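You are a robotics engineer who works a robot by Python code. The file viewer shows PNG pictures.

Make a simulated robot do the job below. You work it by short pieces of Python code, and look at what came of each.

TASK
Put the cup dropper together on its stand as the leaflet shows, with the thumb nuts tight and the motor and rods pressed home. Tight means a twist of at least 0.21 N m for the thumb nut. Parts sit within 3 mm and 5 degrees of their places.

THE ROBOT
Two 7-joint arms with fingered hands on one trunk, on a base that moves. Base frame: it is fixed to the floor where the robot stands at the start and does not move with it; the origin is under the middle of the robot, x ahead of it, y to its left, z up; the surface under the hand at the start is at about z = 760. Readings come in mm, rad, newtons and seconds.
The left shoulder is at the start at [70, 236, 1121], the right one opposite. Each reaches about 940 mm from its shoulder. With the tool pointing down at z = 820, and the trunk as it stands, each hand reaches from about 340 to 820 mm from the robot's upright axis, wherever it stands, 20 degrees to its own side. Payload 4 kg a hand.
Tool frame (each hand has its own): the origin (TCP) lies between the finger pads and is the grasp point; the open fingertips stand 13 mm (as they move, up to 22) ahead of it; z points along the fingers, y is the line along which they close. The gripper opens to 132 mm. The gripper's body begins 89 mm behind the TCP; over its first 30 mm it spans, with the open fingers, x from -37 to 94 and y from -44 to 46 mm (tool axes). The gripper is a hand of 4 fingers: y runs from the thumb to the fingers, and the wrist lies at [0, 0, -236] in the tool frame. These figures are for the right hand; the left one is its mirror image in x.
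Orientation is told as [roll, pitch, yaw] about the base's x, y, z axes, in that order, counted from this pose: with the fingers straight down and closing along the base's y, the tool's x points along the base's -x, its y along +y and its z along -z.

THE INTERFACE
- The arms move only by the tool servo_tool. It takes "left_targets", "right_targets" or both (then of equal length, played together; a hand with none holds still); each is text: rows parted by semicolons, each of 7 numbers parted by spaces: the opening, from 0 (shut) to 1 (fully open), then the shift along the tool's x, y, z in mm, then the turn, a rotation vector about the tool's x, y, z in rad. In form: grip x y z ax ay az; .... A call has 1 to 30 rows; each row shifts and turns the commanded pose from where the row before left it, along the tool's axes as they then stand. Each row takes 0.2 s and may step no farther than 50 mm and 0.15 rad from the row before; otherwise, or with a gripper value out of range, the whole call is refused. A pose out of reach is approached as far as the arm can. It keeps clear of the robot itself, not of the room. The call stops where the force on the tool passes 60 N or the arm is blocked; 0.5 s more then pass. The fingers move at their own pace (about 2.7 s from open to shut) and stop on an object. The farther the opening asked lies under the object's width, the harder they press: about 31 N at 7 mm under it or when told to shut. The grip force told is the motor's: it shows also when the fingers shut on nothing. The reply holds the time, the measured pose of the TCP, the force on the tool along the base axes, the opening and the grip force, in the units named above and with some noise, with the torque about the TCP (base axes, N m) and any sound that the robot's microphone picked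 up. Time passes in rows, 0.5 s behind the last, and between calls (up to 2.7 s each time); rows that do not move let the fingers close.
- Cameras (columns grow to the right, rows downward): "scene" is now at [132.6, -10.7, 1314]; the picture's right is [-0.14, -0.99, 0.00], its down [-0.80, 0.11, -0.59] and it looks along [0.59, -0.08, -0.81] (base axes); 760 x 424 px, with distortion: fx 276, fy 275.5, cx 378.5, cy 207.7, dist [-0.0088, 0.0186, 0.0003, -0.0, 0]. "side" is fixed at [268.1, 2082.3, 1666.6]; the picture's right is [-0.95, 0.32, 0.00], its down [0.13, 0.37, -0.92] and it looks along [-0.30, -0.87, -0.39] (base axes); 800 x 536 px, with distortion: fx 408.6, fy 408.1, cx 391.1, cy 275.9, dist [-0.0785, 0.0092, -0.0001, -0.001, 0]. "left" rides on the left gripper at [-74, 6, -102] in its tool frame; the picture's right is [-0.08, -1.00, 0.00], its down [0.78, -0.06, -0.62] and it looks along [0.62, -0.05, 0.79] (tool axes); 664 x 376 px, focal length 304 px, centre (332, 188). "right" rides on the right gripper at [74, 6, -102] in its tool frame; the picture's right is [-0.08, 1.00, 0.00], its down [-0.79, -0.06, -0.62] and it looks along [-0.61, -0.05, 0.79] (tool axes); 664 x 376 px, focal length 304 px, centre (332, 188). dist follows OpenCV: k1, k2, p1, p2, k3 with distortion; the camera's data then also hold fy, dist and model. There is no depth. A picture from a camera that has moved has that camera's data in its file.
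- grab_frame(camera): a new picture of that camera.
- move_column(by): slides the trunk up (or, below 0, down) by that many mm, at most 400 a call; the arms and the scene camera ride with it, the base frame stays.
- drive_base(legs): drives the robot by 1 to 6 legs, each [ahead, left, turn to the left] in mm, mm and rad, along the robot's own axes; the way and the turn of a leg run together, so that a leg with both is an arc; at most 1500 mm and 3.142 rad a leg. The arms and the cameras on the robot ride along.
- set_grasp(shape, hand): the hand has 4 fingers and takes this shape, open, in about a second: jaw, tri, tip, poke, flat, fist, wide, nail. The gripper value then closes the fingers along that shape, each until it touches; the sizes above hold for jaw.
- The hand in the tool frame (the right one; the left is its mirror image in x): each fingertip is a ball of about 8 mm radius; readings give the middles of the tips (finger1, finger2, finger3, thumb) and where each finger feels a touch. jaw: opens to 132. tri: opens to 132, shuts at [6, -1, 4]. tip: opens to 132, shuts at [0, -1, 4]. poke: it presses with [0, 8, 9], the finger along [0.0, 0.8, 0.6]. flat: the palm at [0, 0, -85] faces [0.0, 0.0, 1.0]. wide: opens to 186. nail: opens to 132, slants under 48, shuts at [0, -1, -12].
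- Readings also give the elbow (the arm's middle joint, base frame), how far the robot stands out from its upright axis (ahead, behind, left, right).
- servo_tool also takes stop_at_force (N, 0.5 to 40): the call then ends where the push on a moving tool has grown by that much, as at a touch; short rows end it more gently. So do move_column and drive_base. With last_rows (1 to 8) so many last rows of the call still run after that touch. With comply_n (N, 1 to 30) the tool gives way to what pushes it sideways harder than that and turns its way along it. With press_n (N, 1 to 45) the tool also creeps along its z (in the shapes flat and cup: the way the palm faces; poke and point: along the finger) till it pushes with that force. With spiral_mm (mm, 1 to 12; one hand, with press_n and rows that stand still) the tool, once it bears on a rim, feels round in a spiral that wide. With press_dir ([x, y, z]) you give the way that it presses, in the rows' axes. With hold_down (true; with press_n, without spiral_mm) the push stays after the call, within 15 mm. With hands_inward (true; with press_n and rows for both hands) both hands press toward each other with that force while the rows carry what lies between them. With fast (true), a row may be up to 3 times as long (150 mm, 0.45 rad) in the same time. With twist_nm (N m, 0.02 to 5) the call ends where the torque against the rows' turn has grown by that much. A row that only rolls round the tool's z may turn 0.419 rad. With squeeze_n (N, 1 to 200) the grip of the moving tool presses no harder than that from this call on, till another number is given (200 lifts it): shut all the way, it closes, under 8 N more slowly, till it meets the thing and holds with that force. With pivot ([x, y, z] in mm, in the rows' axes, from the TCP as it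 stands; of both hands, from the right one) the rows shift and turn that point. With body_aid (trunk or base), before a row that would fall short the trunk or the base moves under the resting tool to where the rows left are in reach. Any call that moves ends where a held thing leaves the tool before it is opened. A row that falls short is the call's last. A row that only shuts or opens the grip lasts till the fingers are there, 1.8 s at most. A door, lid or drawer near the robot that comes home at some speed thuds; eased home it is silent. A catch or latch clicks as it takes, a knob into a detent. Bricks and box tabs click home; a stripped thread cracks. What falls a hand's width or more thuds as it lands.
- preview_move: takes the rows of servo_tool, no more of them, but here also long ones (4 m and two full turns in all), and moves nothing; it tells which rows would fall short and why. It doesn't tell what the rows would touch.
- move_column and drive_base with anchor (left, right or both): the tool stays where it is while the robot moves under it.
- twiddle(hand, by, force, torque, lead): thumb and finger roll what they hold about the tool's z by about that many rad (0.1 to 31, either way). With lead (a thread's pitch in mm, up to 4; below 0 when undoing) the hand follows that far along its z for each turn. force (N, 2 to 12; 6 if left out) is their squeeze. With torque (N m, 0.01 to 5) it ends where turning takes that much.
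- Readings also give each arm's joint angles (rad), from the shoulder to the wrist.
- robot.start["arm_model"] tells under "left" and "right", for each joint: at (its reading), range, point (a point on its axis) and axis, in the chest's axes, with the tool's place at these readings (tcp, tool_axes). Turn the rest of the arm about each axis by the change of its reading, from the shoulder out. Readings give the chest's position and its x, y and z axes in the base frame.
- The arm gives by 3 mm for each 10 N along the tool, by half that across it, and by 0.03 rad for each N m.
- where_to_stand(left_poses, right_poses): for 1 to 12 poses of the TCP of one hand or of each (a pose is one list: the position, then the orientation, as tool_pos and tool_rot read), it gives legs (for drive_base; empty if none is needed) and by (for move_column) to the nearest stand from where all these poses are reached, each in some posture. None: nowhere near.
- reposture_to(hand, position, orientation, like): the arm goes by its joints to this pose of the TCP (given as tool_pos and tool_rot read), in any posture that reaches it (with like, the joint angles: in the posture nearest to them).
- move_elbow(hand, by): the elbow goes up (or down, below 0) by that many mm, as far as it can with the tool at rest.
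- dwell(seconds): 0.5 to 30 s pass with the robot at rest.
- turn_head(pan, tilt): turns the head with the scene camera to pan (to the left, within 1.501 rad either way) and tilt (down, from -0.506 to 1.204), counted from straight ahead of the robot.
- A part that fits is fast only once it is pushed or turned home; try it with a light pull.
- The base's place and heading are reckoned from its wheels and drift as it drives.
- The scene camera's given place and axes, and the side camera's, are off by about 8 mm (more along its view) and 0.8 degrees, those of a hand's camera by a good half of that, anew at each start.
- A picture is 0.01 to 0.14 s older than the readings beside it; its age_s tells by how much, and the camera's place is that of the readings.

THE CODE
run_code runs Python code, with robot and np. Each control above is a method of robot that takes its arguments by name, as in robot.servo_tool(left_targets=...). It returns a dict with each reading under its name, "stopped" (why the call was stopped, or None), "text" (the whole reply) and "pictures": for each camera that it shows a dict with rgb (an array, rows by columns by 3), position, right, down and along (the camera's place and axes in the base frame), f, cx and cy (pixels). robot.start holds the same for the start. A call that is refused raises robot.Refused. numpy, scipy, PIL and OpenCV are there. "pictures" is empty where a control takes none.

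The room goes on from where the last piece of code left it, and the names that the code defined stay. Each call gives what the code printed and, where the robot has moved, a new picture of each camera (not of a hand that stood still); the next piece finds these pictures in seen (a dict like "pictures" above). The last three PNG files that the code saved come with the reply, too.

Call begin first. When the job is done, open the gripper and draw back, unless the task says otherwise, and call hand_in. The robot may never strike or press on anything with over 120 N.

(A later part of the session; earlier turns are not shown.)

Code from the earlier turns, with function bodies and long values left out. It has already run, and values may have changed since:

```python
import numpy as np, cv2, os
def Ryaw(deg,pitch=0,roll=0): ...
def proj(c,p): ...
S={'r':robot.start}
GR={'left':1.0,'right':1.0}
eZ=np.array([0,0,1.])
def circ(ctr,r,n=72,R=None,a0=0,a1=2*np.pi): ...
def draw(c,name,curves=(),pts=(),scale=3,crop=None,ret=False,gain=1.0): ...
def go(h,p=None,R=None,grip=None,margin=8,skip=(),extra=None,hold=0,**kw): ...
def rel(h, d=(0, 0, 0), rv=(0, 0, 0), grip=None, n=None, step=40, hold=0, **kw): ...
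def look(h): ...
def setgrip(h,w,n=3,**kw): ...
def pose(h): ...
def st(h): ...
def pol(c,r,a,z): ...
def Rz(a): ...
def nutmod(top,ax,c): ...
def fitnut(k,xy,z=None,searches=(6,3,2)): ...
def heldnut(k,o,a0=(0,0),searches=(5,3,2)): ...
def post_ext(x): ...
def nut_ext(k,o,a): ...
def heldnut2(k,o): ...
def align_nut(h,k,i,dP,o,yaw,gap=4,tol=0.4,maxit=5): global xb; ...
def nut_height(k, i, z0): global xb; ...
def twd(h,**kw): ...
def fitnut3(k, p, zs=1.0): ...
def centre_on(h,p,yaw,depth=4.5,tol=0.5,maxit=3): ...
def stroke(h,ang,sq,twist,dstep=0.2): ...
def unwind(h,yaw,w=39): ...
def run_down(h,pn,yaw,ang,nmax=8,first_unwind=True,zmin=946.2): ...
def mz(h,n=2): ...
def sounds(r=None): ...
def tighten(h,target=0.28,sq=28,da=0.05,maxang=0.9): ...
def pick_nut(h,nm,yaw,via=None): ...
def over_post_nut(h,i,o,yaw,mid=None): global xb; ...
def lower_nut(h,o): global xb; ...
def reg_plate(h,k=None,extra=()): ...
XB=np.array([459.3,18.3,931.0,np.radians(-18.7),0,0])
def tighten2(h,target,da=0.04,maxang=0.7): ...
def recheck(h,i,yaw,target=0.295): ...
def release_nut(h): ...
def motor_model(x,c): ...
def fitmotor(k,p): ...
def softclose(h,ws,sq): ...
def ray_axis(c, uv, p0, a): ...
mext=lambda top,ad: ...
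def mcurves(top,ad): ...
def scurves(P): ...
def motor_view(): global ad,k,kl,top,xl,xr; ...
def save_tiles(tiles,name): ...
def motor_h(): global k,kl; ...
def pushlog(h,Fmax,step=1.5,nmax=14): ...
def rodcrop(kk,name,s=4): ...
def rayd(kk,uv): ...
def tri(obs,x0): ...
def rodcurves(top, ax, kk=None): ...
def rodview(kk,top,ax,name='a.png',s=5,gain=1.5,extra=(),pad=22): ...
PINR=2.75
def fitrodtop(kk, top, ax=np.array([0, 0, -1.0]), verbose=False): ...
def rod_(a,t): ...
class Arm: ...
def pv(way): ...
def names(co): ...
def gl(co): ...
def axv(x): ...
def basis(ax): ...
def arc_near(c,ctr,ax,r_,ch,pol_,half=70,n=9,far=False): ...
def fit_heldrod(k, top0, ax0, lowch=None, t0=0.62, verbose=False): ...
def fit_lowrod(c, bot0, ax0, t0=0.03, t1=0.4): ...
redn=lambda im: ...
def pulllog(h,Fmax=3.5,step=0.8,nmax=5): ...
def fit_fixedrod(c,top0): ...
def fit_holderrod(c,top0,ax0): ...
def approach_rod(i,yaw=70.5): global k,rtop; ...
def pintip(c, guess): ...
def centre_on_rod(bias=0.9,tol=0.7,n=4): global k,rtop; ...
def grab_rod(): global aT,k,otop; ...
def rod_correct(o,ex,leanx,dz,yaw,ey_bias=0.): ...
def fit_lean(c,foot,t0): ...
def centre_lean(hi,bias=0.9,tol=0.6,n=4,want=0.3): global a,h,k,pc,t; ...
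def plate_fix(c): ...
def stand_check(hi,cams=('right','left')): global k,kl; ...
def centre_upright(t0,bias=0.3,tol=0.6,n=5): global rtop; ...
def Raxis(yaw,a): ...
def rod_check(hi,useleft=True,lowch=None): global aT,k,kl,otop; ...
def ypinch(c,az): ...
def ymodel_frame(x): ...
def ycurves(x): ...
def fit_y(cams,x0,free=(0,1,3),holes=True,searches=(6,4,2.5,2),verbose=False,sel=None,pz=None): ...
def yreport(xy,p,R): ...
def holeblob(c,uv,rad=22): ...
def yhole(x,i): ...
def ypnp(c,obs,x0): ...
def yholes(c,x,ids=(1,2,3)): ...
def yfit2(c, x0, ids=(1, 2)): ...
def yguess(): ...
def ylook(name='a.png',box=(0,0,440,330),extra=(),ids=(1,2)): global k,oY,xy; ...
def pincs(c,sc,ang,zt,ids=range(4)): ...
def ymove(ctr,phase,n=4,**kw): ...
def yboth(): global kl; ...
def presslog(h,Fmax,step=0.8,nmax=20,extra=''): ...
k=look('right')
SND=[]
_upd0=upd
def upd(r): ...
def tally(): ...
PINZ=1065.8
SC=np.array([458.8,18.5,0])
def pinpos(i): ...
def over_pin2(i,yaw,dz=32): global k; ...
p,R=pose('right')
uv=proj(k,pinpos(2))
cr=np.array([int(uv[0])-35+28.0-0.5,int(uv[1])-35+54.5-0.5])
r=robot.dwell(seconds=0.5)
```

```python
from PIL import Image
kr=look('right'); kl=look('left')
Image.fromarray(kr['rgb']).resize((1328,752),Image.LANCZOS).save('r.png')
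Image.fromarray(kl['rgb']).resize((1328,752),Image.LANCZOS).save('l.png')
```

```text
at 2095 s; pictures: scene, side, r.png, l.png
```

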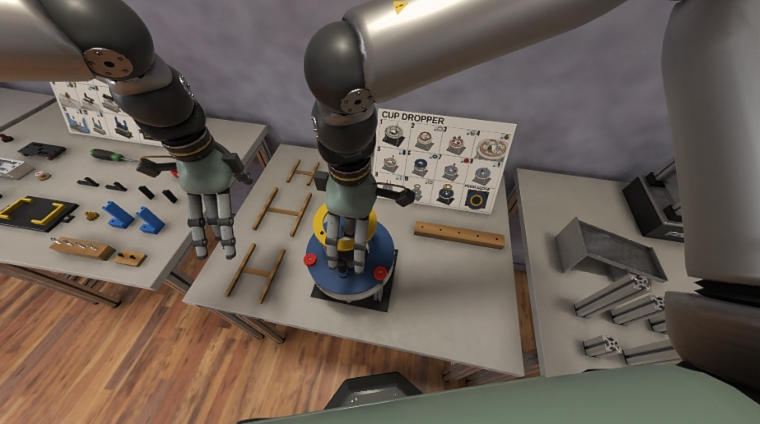

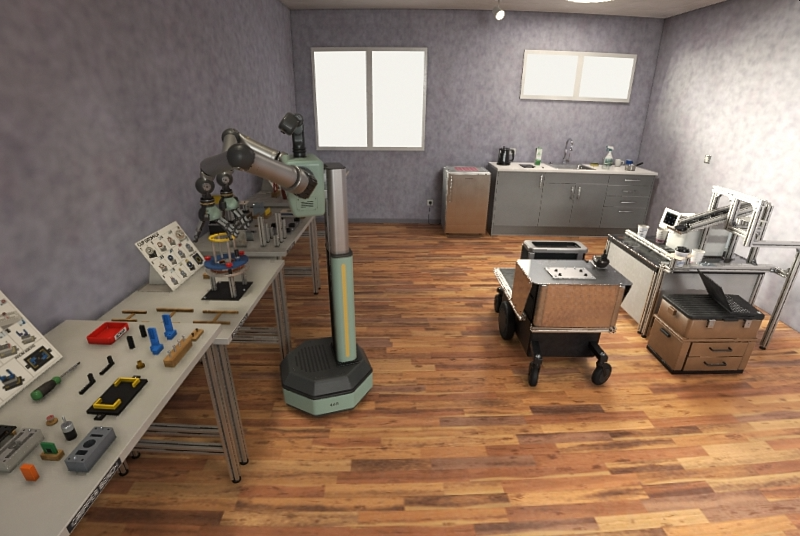

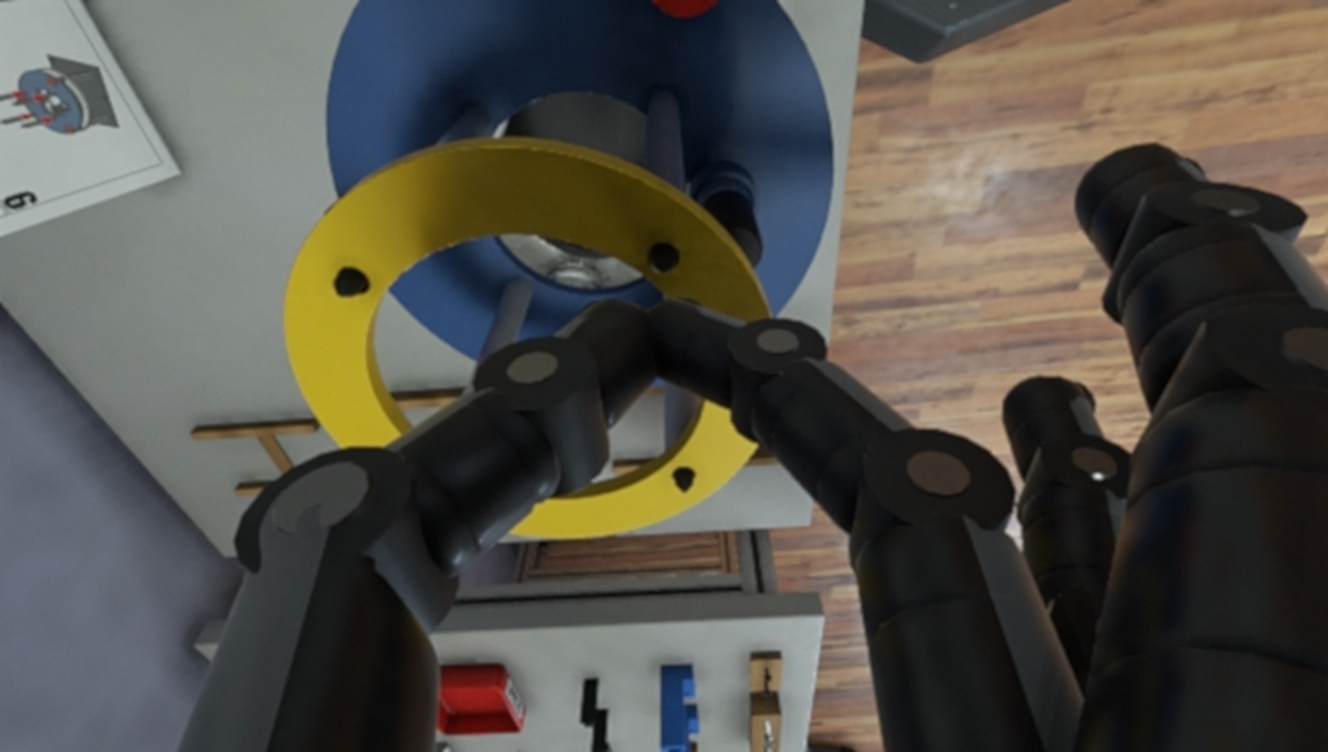

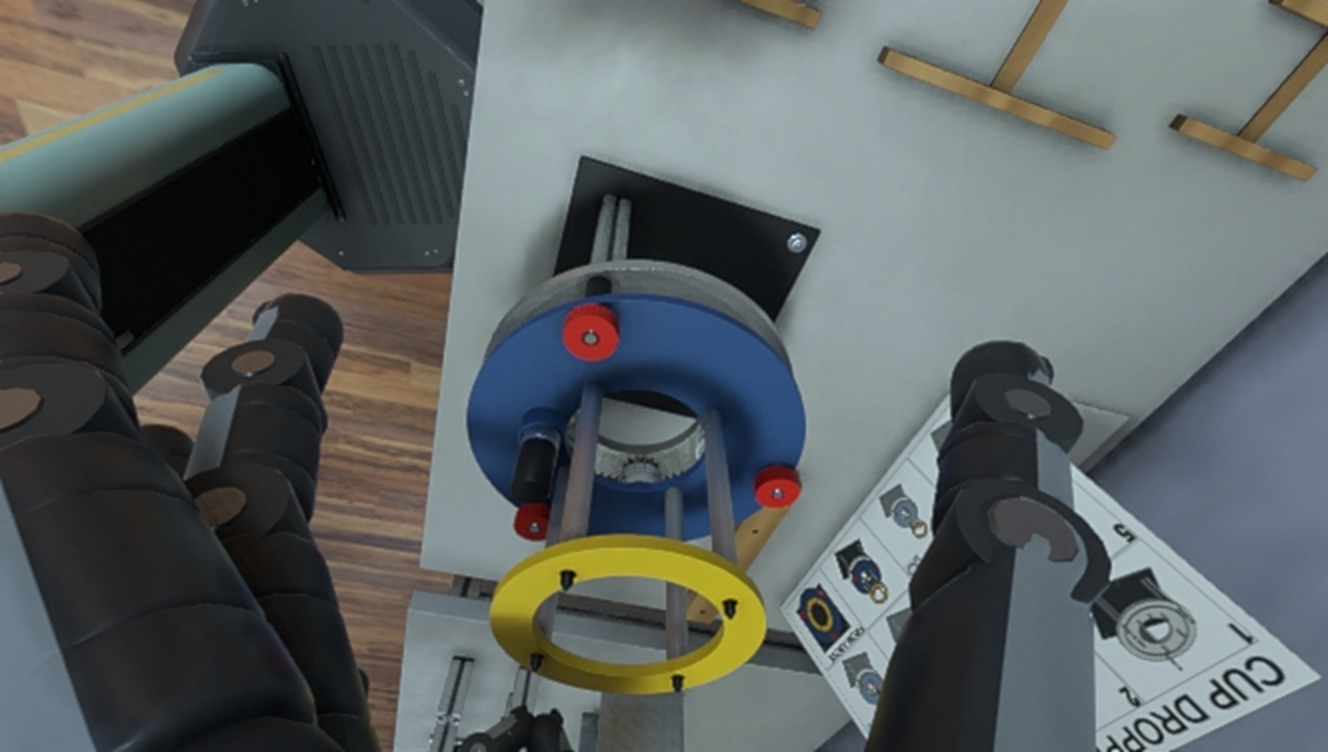

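```python
p,R=pose('right')
def groove():
    r=robot.dwell(seconds=0.5); upd(r)
    t=np.array(r['right_fingertips']); m=(t[1]+t[3])/2; d=np.linalg.norm(t[1]-t[3])/2
    return m+np.array([0,0,np.sqrt(max(0,64-d*d))])
g_=groove(); print(g_)
gl=np.array([0.3,-2.3,9.8])
tgt=pinpos(2)+eZ*6-R@gl
print(tgt)
go('right',tgt,Ryaw(71.3),hold=2,skip=('prod0','prod1','prod2','prod3'))
def pinview(i,name='a.png'):
    global k,kl
    k=look('right'); p,R=pose('right')
    c=pinpos(i); uv=proj(k,c); bx=(int(uv[0])-35,int(uv[1])-30,int(uv[0])+35,int(uv[1])+40)
    cs=[circ(c-eZ*3.5,PINR,24),circ(c,0.8,12),circ(c-eZ*8.5,4,24)]
    tiles=[draw(k,None,(),(),9,bx,True,2.2),draw(k,None,cs,(),9,bx,True,2.2)]
    kl=look('left'); uv=proj(kl,c)
    if 0<uv[0]<664 and 0<uv[1]<376:
        bx=(int(uv[0])-35,int(uv[1])-30,int(uv[0])+35,int(uv[1])+40)
        tiles.append(draw(kl,None,(),(),9,bx,True,1.8))
    save_tiles(tiles,name)
    print('pin in tool',np.round(R.T@(c-p),1))
pinview(2)
```

```text
[ 0.35 -3.1   9.82]
[ 409.23   -3.98 1081.61]
pin in tool [-1.4 -2.7 13.3]
at 2098 s; pictures: scene, right, side, a.png
```

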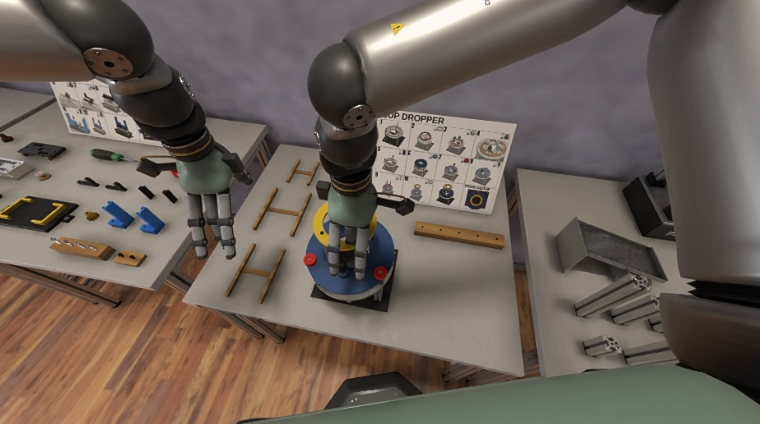

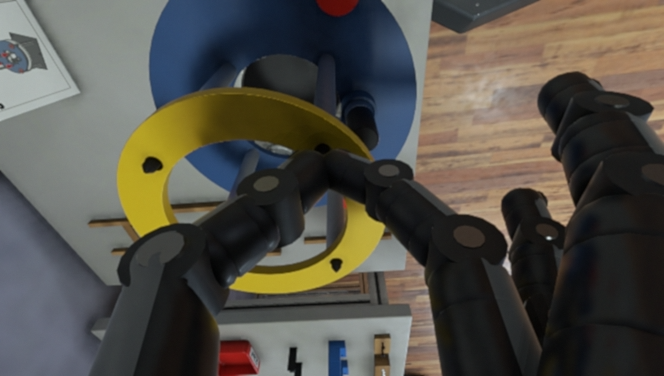

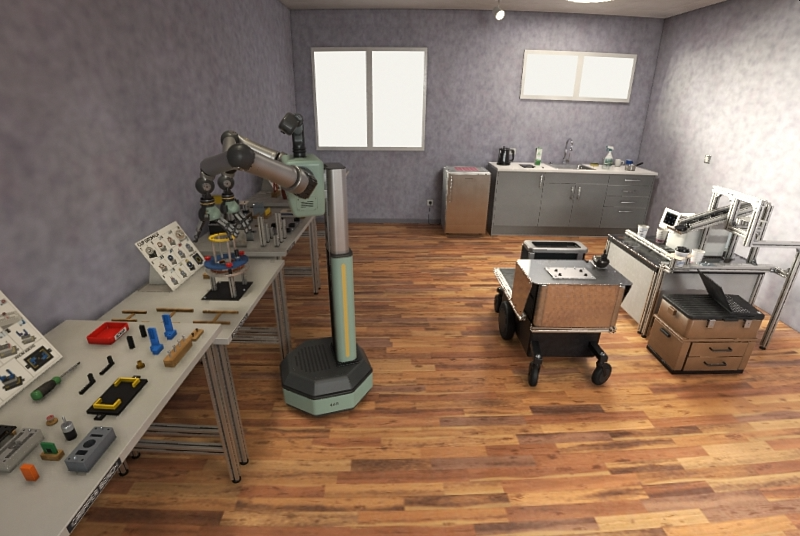

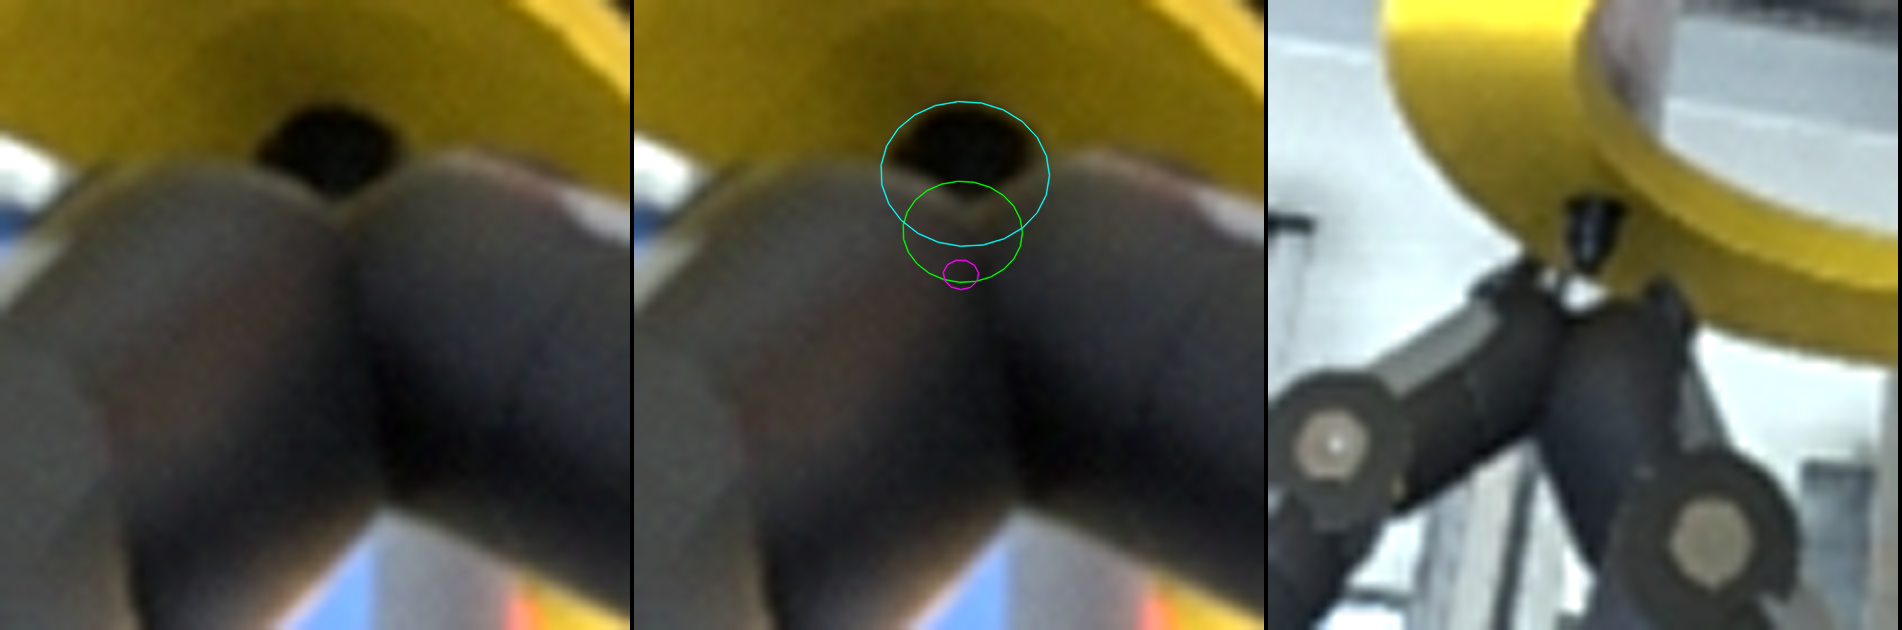

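```python
r=robot.servo_tool(right_targets="0 -1.3 0 0 0 0 0; 0 0 0 0 0 0 0; 0 0 0 0 0 0 0"); upd(r)
p,R=pose('right'); print(np.round(R.T@(pinpos(2)-p),1))
def press2(h,Fmax,step=0.6,nmax=20):
    n0=len(SND)
    for i in range(nmax):
        g=GR[h]
        r=robot.servo_tool(**{h+'_targets':f"{g} 0 0 {step/2} 0 0 0; {g} 0 0 {step/2} 0 0 0; {g} 0 0 0 0 0 0; {g} 0 0 0 0 0 0; {g} 0 0 0 0 0 0"}); upd(r)
        p,R=pose(h); F=r[h+'_mean force']
        tch=r.get(h+'_touch'); t=np.array(r[h+'_fingertips'])
        print(i,'p',np.round(p,1),'F',np.round(F,1),'M',r[h+'_moment'],'tips',t[1],t[3],'touch',None if tch is None else [t is not None for t in tch],SND[n0:])
        if r['stopped'] or F[2]>Fmax or len(SND)>n0: break
press2('right',5,0.6,16)
print(tally())
```

```text
[-0.  -1.1 15.1]
0 p [ 408.8   -3.1 1080.3] F [-0.1  0.1  0.3] M [-0.01, -0.01, 0.0] tips [0.6 2.1 4.6] [ 0.1 -8.3  3. ] touch None []
1 p [ 408.8   -3.1 1080.3] F [-0.3  0.1 -0. ] M [-0.02, -0.02, 0.01] tips [0.6 2.1 4.6] [ 0.1 -8.3  3. ] touch None []
2 p [ 409.4   -3.6 1077.7] F [0. 0. 0.] M [0.0, 0.03, 0.02] tips [0.6 2.1 4.6] [ 0.1 -8.3  3. ] touch None []
3 p [ 408.8   -3.7 1079.9] F [-0.1  0.  -0.2] M [-0.02, 0.01, 0.01] tips [0.6 2.1 4.6] [ 0.1 -8.3  3. ] touch None []
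4 p [ 408.7   -2.5 1077.6] F [ 0.3 -0.1  0. ] M [0.01, 0.02, -0.02] tips [0.6 2.1 4.6] [ 0.1 -8.3  3. ] touch None []
5 p [ 408.7   -2.5 1077.6] F [-0.3 -0.1  0.1] M [0.02, 0.02, 0.01] tips [0.6 2.1 4.6] [ 0.1 -8.3  3. ] touch None []
6 p [ 408.8   -3.2 1077. ] F [ 0.3 -0.1 -0.1] M [0.0, -0.03, 0.01] tips [0.6 2.1 4.6] [ 0.1 -8.3  3. ] touch None []
7 p [ 408.9   -3.  1076.5] F [0.  0.1 0.7] M [-0.01, 0.0, 0.02] tips [0.6 2.1 4.6] [ 0.1 -7.5  3.3] touch None []
8 p [ 409.4   -5.2 1076.4] F [0.1 0.3 0.5] M [-0.04, -0.02, -0.01] tips [-0.1  2.9  4.9] [ 0.5 -7.8  3.1] touch None []
9 p [ 409.5   -5.  1076.2] F [-0.2  0.2  1.6] M [0.05, -0.01, 0.01] tips [-0.1  2.9  4.9] [ 0.5 -7.8  3.1] touch None []
  > heard: snap
10 p [ 408.8   -3.2 1075.8] F [0.2 0.5 2.9] M [0.01, 0.0, 0.03] tips [-0.1  2.9  4.9] [ 0.5 -7.8  3.1] touch None [(2111.2, 'heard: snap')]
1
at 2111 s; pictures: scene, right, side
```

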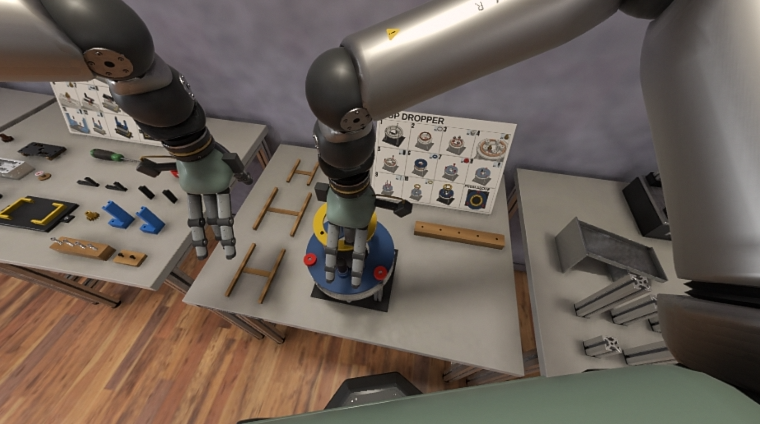

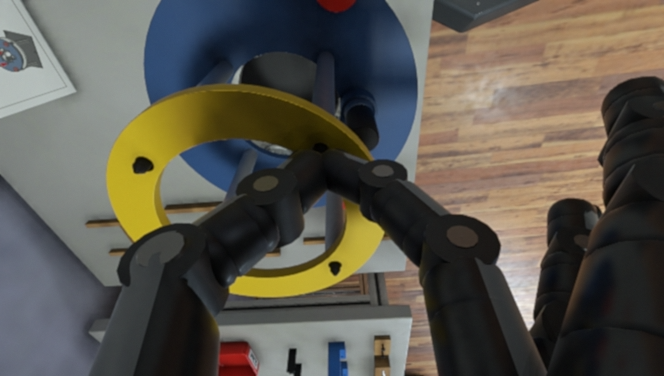

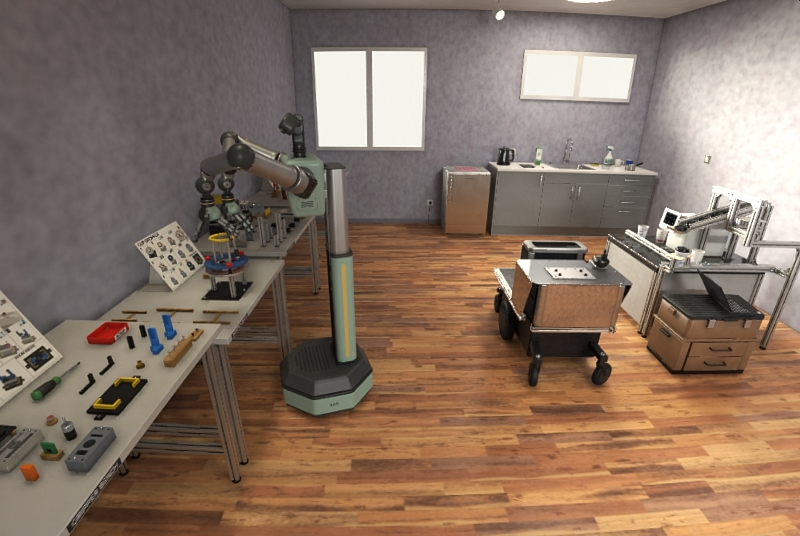

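```python
def liftoff(h='right'):
    g=GR[h]
    r=robot.servo_tool(**{h+'_targets':"; ".join([f"{g} 0 0 -{s} 0 0 0" for s in (0.5,0.5,0.7,1,1.5,2,3,4,6,8)]+[f"{g} 0 0 0 0 0 0"]*2)}); upd(r)
    print('lifted',np.round(pose(h)[0],1),r[h+'_mean force'],'tally',tally(),SND)
liftoff()
```

```text
lifted [ 409.8   -4.5 1100.7] [-0.04, -0.28, 0.22] tally 1 [(2111.2, 'heard: snap')]
at 2114 s; pictures: scene, right, side
```

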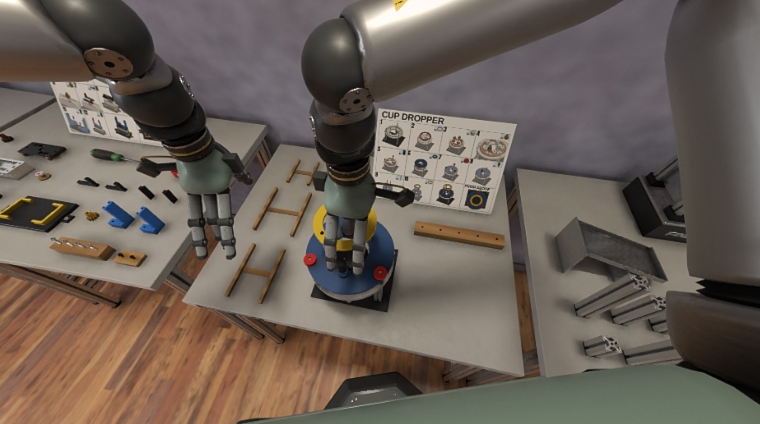

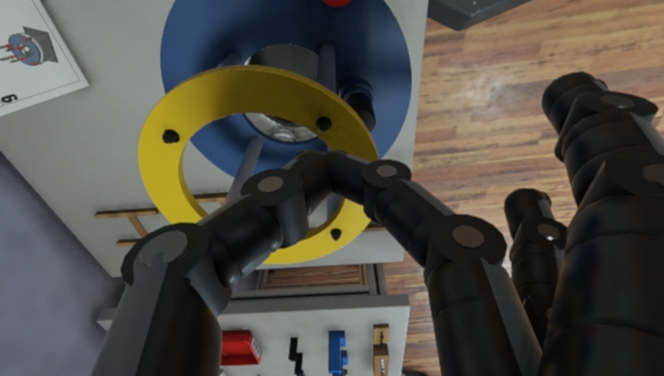

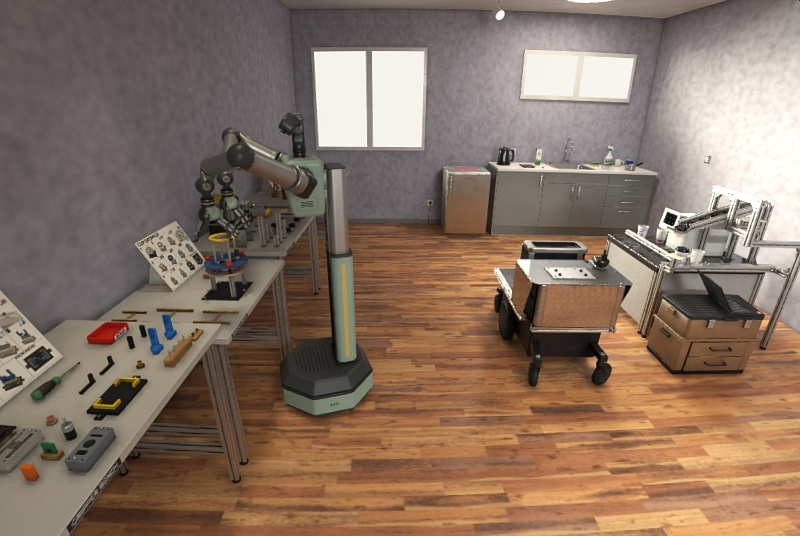

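```python
def to_pin(i,yaw=71.3):
    Rn=Ryaw(yaw); sk=('prod0','prod1','prod2','prod3')
    p,R=pose('right')
    if p[2]<1099: go('right',[p[0],p[1],1100],skip=sk)
    t=pinpos(i)-Rn@gl
    go('right',[t[0],t[1],1101],Rn,hold=2,skip=sk)
    go('right',t+eZ*7,Rn,hold=3,skip=sk,step=8)
    pinview(i)
to_pin(1)
print(tally())
```

```text
pin in tool [ 1.7 -2.4 17.4]
1
at 2118 s; pictures: scene, right, side, a.png
```

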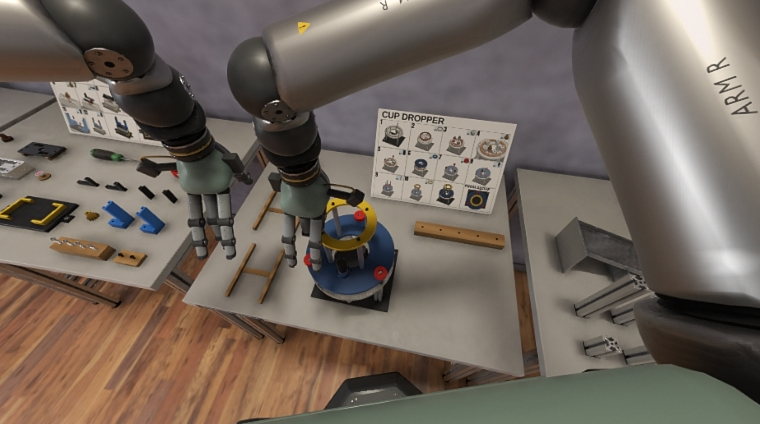

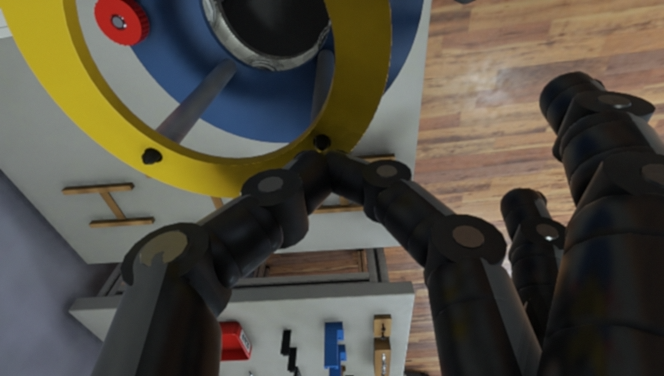

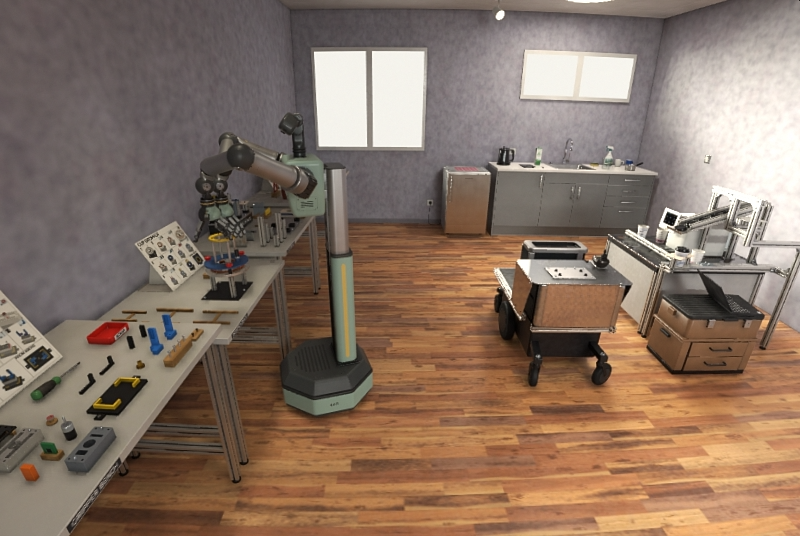

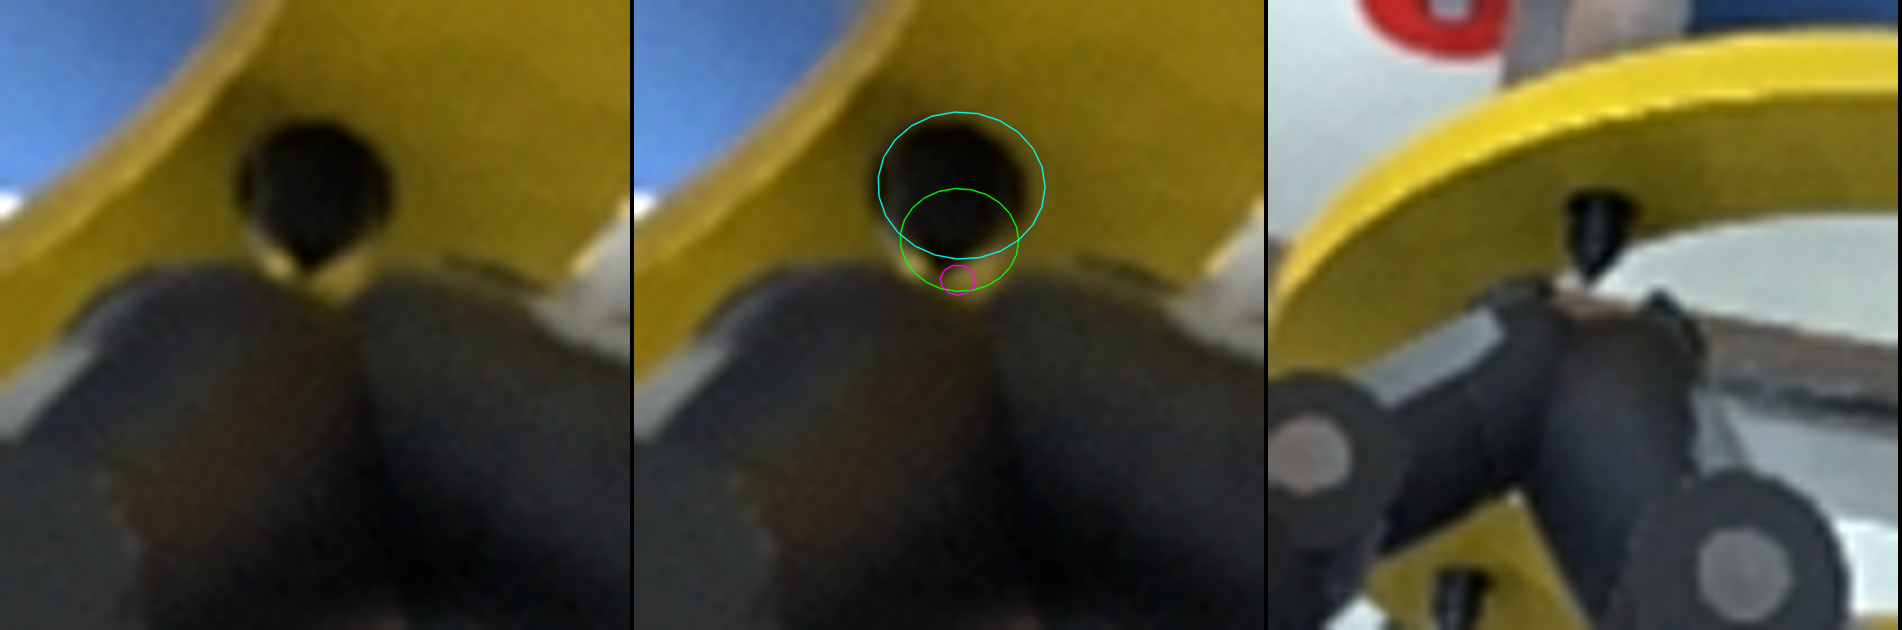

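```python
r=robot.servo_tool(right_targets="0 1.0 -0.8 1.5 0 0 0; 0 0 0 1.5 0 0 0; 0 0 0 0 0 0 0; 0 0 0 0 0 0 0"); upd(r)
p,R=pose('right'); print(np.round(R.T@(pinpos(1)-p),1))
press2('right',5,0.6,18)
print(tally())
```

```text
[ 1.1 -0.4 14.4]
0 p [ 434.4   67.7 1079.1] F [-0.3  0.   0.1] M [0.01, 0.01, 0.03] tips [-0.1  2.9  4.9] [ 0.  -6.4  1.4] touch None []
1 p [ 434.9   67.6 1079.4] F [-0.1  0.1 -0.2] M [0.03, -0.01, 0.01] tips [-0.1  2.9  4.9] [ 0.  -6.4  1.4] touch None []
2 p [ 434.9   67.9 1078.2] F [-0.  -0.2 -0. ] M [0.01, -0.01, 0.02] tips [-0.1  2.9  4.9] [ 0.  -6.4  1.4] touch None []
3 p [ 434.8   66.9 1078.3] F [ 0.   0.2 -0.3] M [0.01, 0.01, -0.01] tips [-0.1  2.9  4.9] [ 0.  -6.4  1.4] touch None []
4 p [ 433.5   67.4 1077.1] F [0.  0.  0.2] M [0.05, -0.02, 0.0] tips [0.  2.3 4.5] [ 0.  -7.6  3. ] touch None []
5 p [ 434.3   68.6 1076.5] F [ 0.1 -0.1  0.9] M [-0.01, 0.04, -0.01] tips [-0.3  2.1  5.4] [ 0.8 -7.5  2.9] touch None []
6 p [ 435.2   67.5 1076.1] F [-0.3 -0.1  1.3] M [0.03, 0.0, -0.01] tips [-0.3  2.1  5.4] [ 0.8 -7.5  2.9] touch None []
7 p [ 433.6   67.7 1074.7] F [-0.1  0.2  1.8] M [-0.04, 0.01, 0.04] tips [-0.3  2.1  5.4] [ 0.8 -7.5  2.9] touch None []
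  > heard: snap
8 p [ 434.1   67.2 1075.9] F [-0.3  1.   3. ] M [0.0, -0.01, -0.03] tips [-0.3  2.1  5.4] [ 0.8 -7.5  2.9] touch None [(2129.9, 'heard: snap')]
2
at 2130 s; pictures: scene, right, side
```

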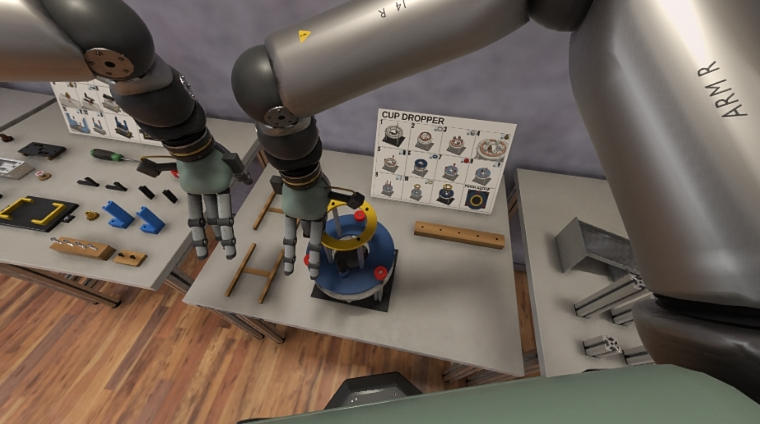

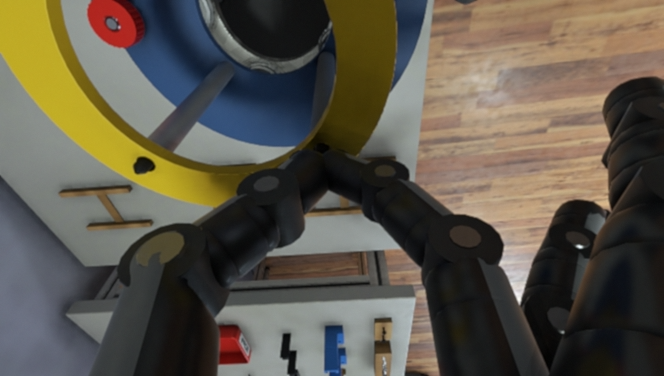

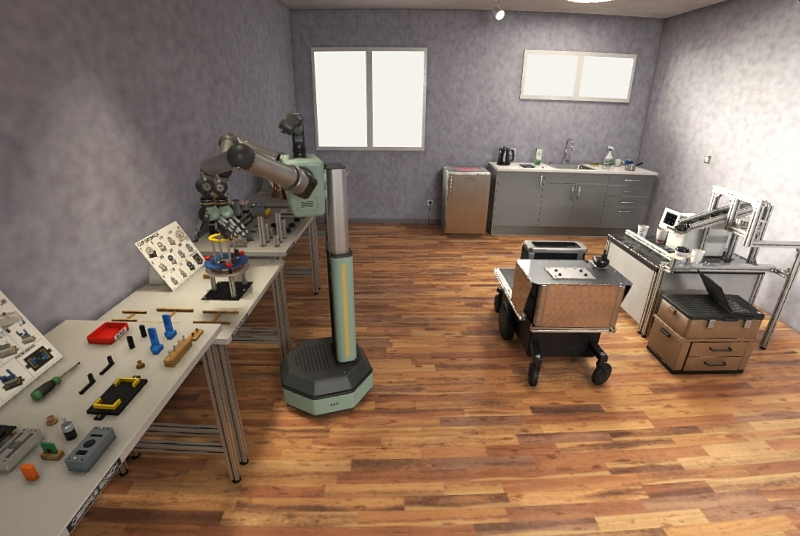

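```python
liftoff()
to_pin(0)
print(tally())
```

```text
lifted [ 434.3   69.  1102.5] [0.03, 0.41, -0.2] tally 2 [(2111.2, 'heard: snap'), (2129.9, 'heard: snap')]
pin in tool [ 1.9 -1.7 19.3]
2
at 2136 s; pictures: scene, right, side, a.png
```

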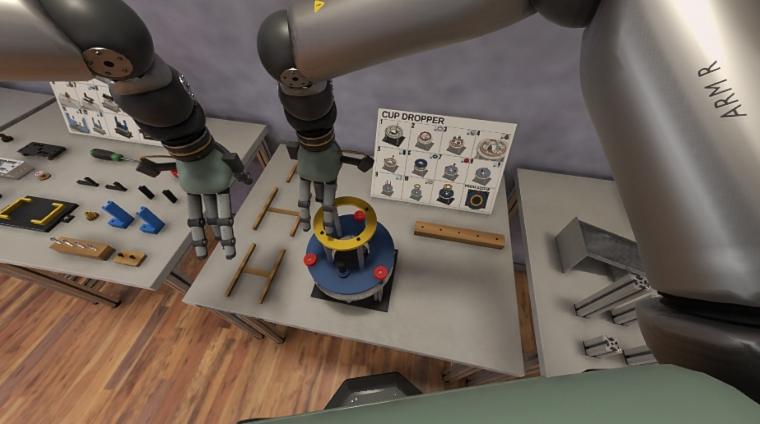

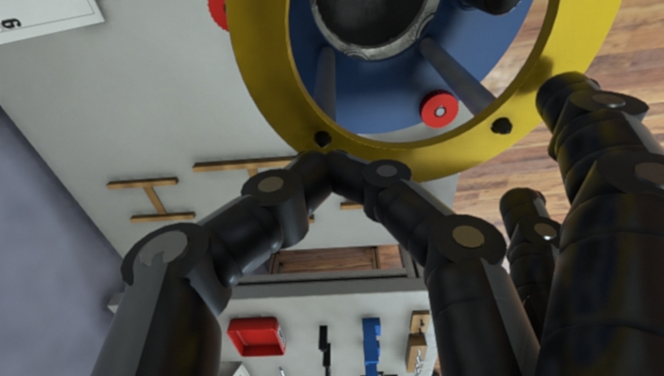

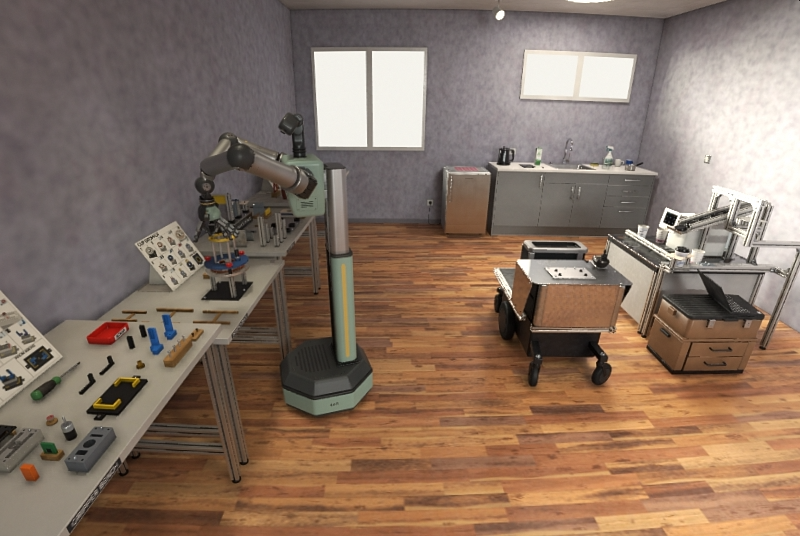

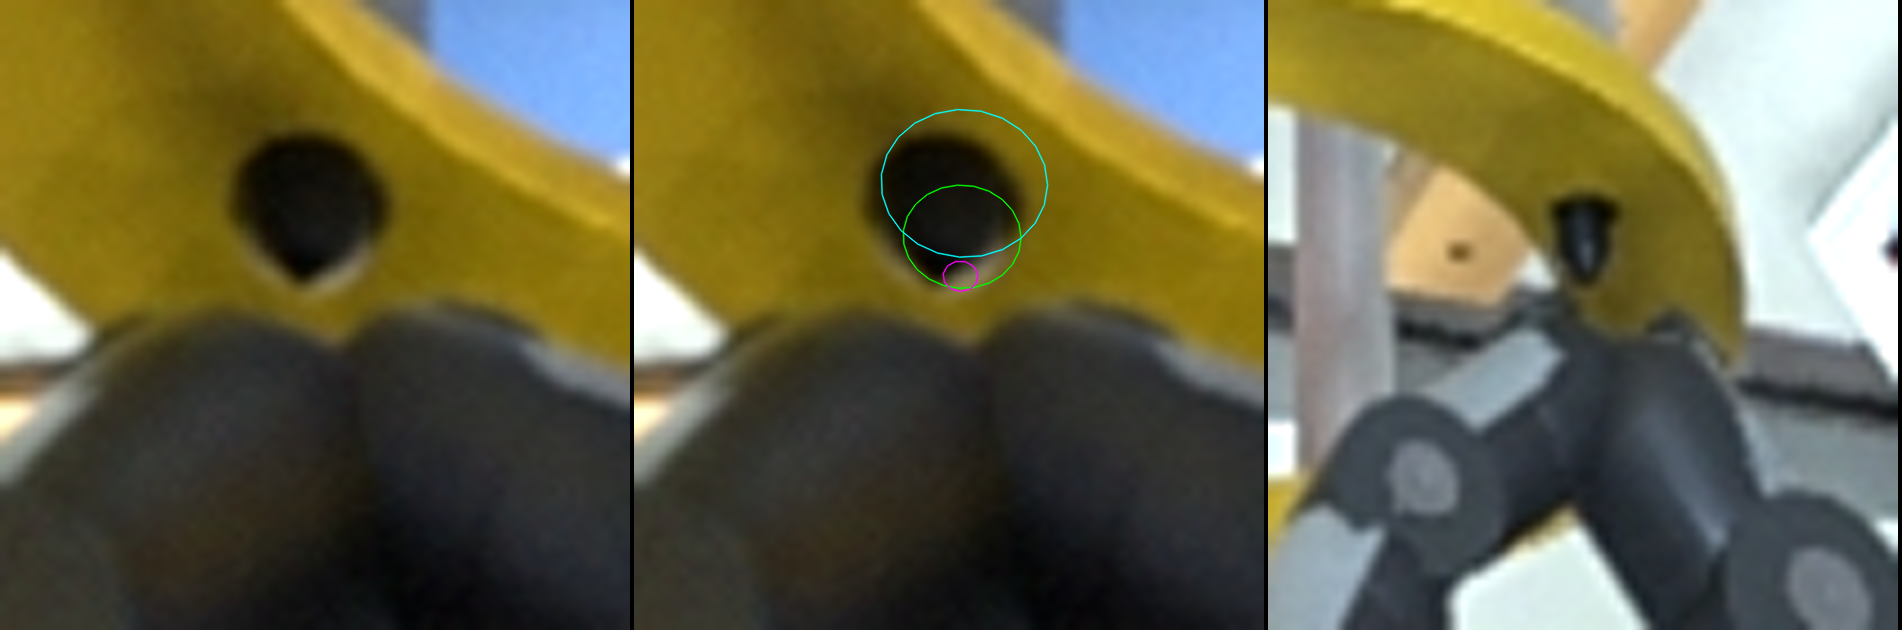

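```python
r=robot.servo_tool(right_targets="0 0.5 -1.2 1.5 0 0 0; 0 0 0 1.5 0 0 0; 0 0 0 0 0 0 0; 0 0 0 0 0 0 0"); upd(r)
p,R=pose('right'); print(np.round(R.T@(pinpos(0)-p),1))
press2('right',5,0.6,20)
print(tally())
```

```text
[ 2.1 -0.3 15.7]
0 p [ 506.8   44.  1081.5] F [ 0.3 -0.  -0.1] M [0.01, 0.02, 0.02] tips [0.1 2.5 5. ] [-0.1 -6.4  2.4] touch None []
1 p [ 505.3   43.4 1081.3] F [-0.   0.2  0.2] M [0.02, 0.01, 0.0] tips [0.1 2.5 5. ] [-0.1 -6.4  2.4] touch None []
2 p [ 505.2   43.6 1080.1] F [0.2 0.3 0.4] M [0.01, 0.05, -0.01] tips [0.1 2.5 5. ] [-0.1 -6.4  2.4] touch None []
3 p [ 507.3   43.1 1079.7] F [ 0.5 -0.  -0. ] M [-0.03, 0.0, 0.0] tips [0.1 2.5 5. ] [-0.1 -6.4  2.4] touch None []
4 p [ 505.6   42.9 1078.7] F [ 0.   0.  -0.1] M [0.0, 0.01, 0.01] tips [0.1 2.5 5. ] [-0.1 -6.4  2.4] touch None []
5 p [ 505.8   42.4 1077.8] F [0.1 0.2 0.1] M [0.01, -0.02, 0.04] tips [0.1 2.5 5. ] [-0.1 -6.4  2.4] touch None []
6 p [ 506.4   44.3 1077. ] F [-0.1  0.2 -0.2] M [0.02, -0.01, 0.02] tips [0.1 2.5 5. ] [-0.1 -6.4  2.4] touch None []
7 p [ 506.5   44.3 1077. ] F [-0.1 -0.4  0.1] M [0.0, -0.01, 0.0] tips [0.1 2.5 5. ] [-0.1 -6.4  2.4] touch None []
8 p [ 505.5   43.9 1076.3] F [-0.1 -0.   0.5] M [-0.03, 0.0, 0.01] tips [0.1 2.5 5. ] [-0.1 -7.6  3.1] touch None []
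9 p [ 504.8   44.6 1076.2] F [ 0.1 -0.1  1.4] M [0.02, 0.0, 0.0] tips [0.4 1.9 5.3] [-0.1 -7.6  3.1] touch None []
10 p [ 506.    43.8 1076.5] F [-0.1  0.1  1.8] M [0.01, -0.03, -0.03] tips [0.4 1.9 5.3] [-0.1 -7.6  3.1] touch None []
11 p [ 506.    43.9 1076.5] F [0.2 0.2 1.6] M [-0.02, -0.01, -0.01] tips [0.4 1.9 5.3] [-0.1 -7.6  3.1] touch None []
  > heard: snap
12 p [ 503.5   44.6 1076. ] F [0.  1.4 3.2] M [-0.04, 0.03, 0.01] tips [0.4 1.9 5.3] [-0.1 -7.6  3.1] touch None [(2152.7, 'heard: snap')]
3
at 2153 s; pictures: scene, right, side
```

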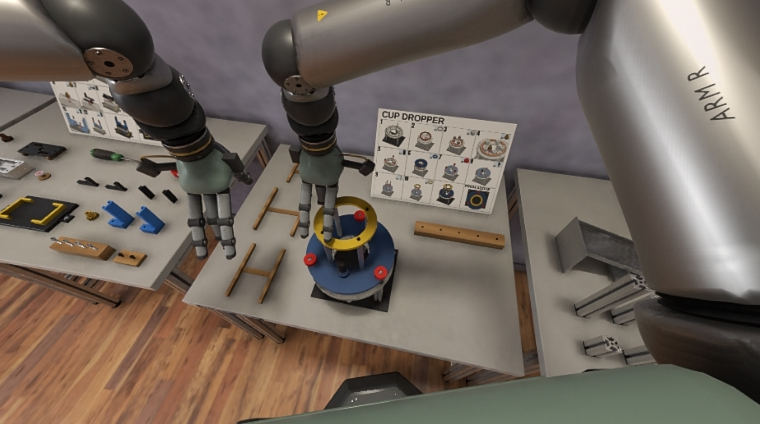

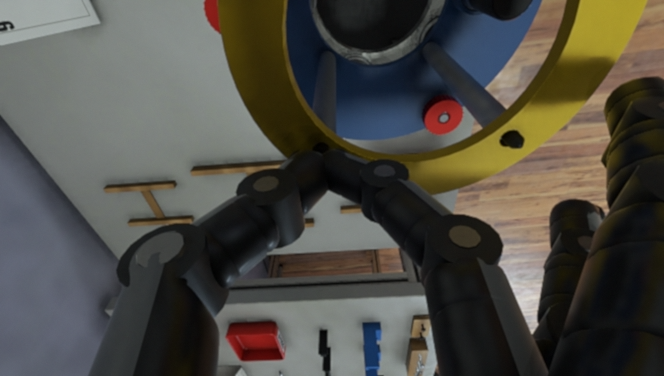

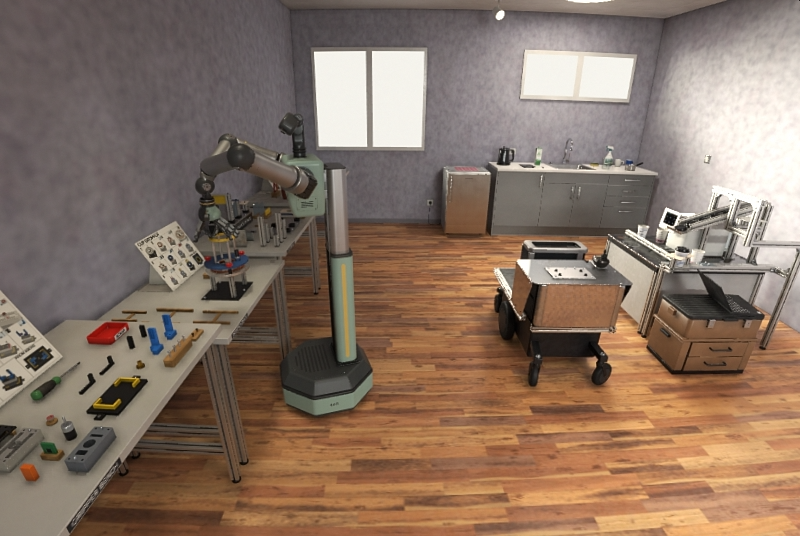

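```python
liftoff()
to_pin(3)
print(tally())
```

```text
lifted [ 507.4   42.4 1100.6] [0.01, -0.17, 0.18] tally 3 [(2111.2, 'heard: snap'), (2129.9, 'heard: snap'), (2152.7, 'heard: snap')]
pin in tool [-0.5 -2.5 17.1]
3
at 2159 s; pictures: scene, right, side, a.png
```

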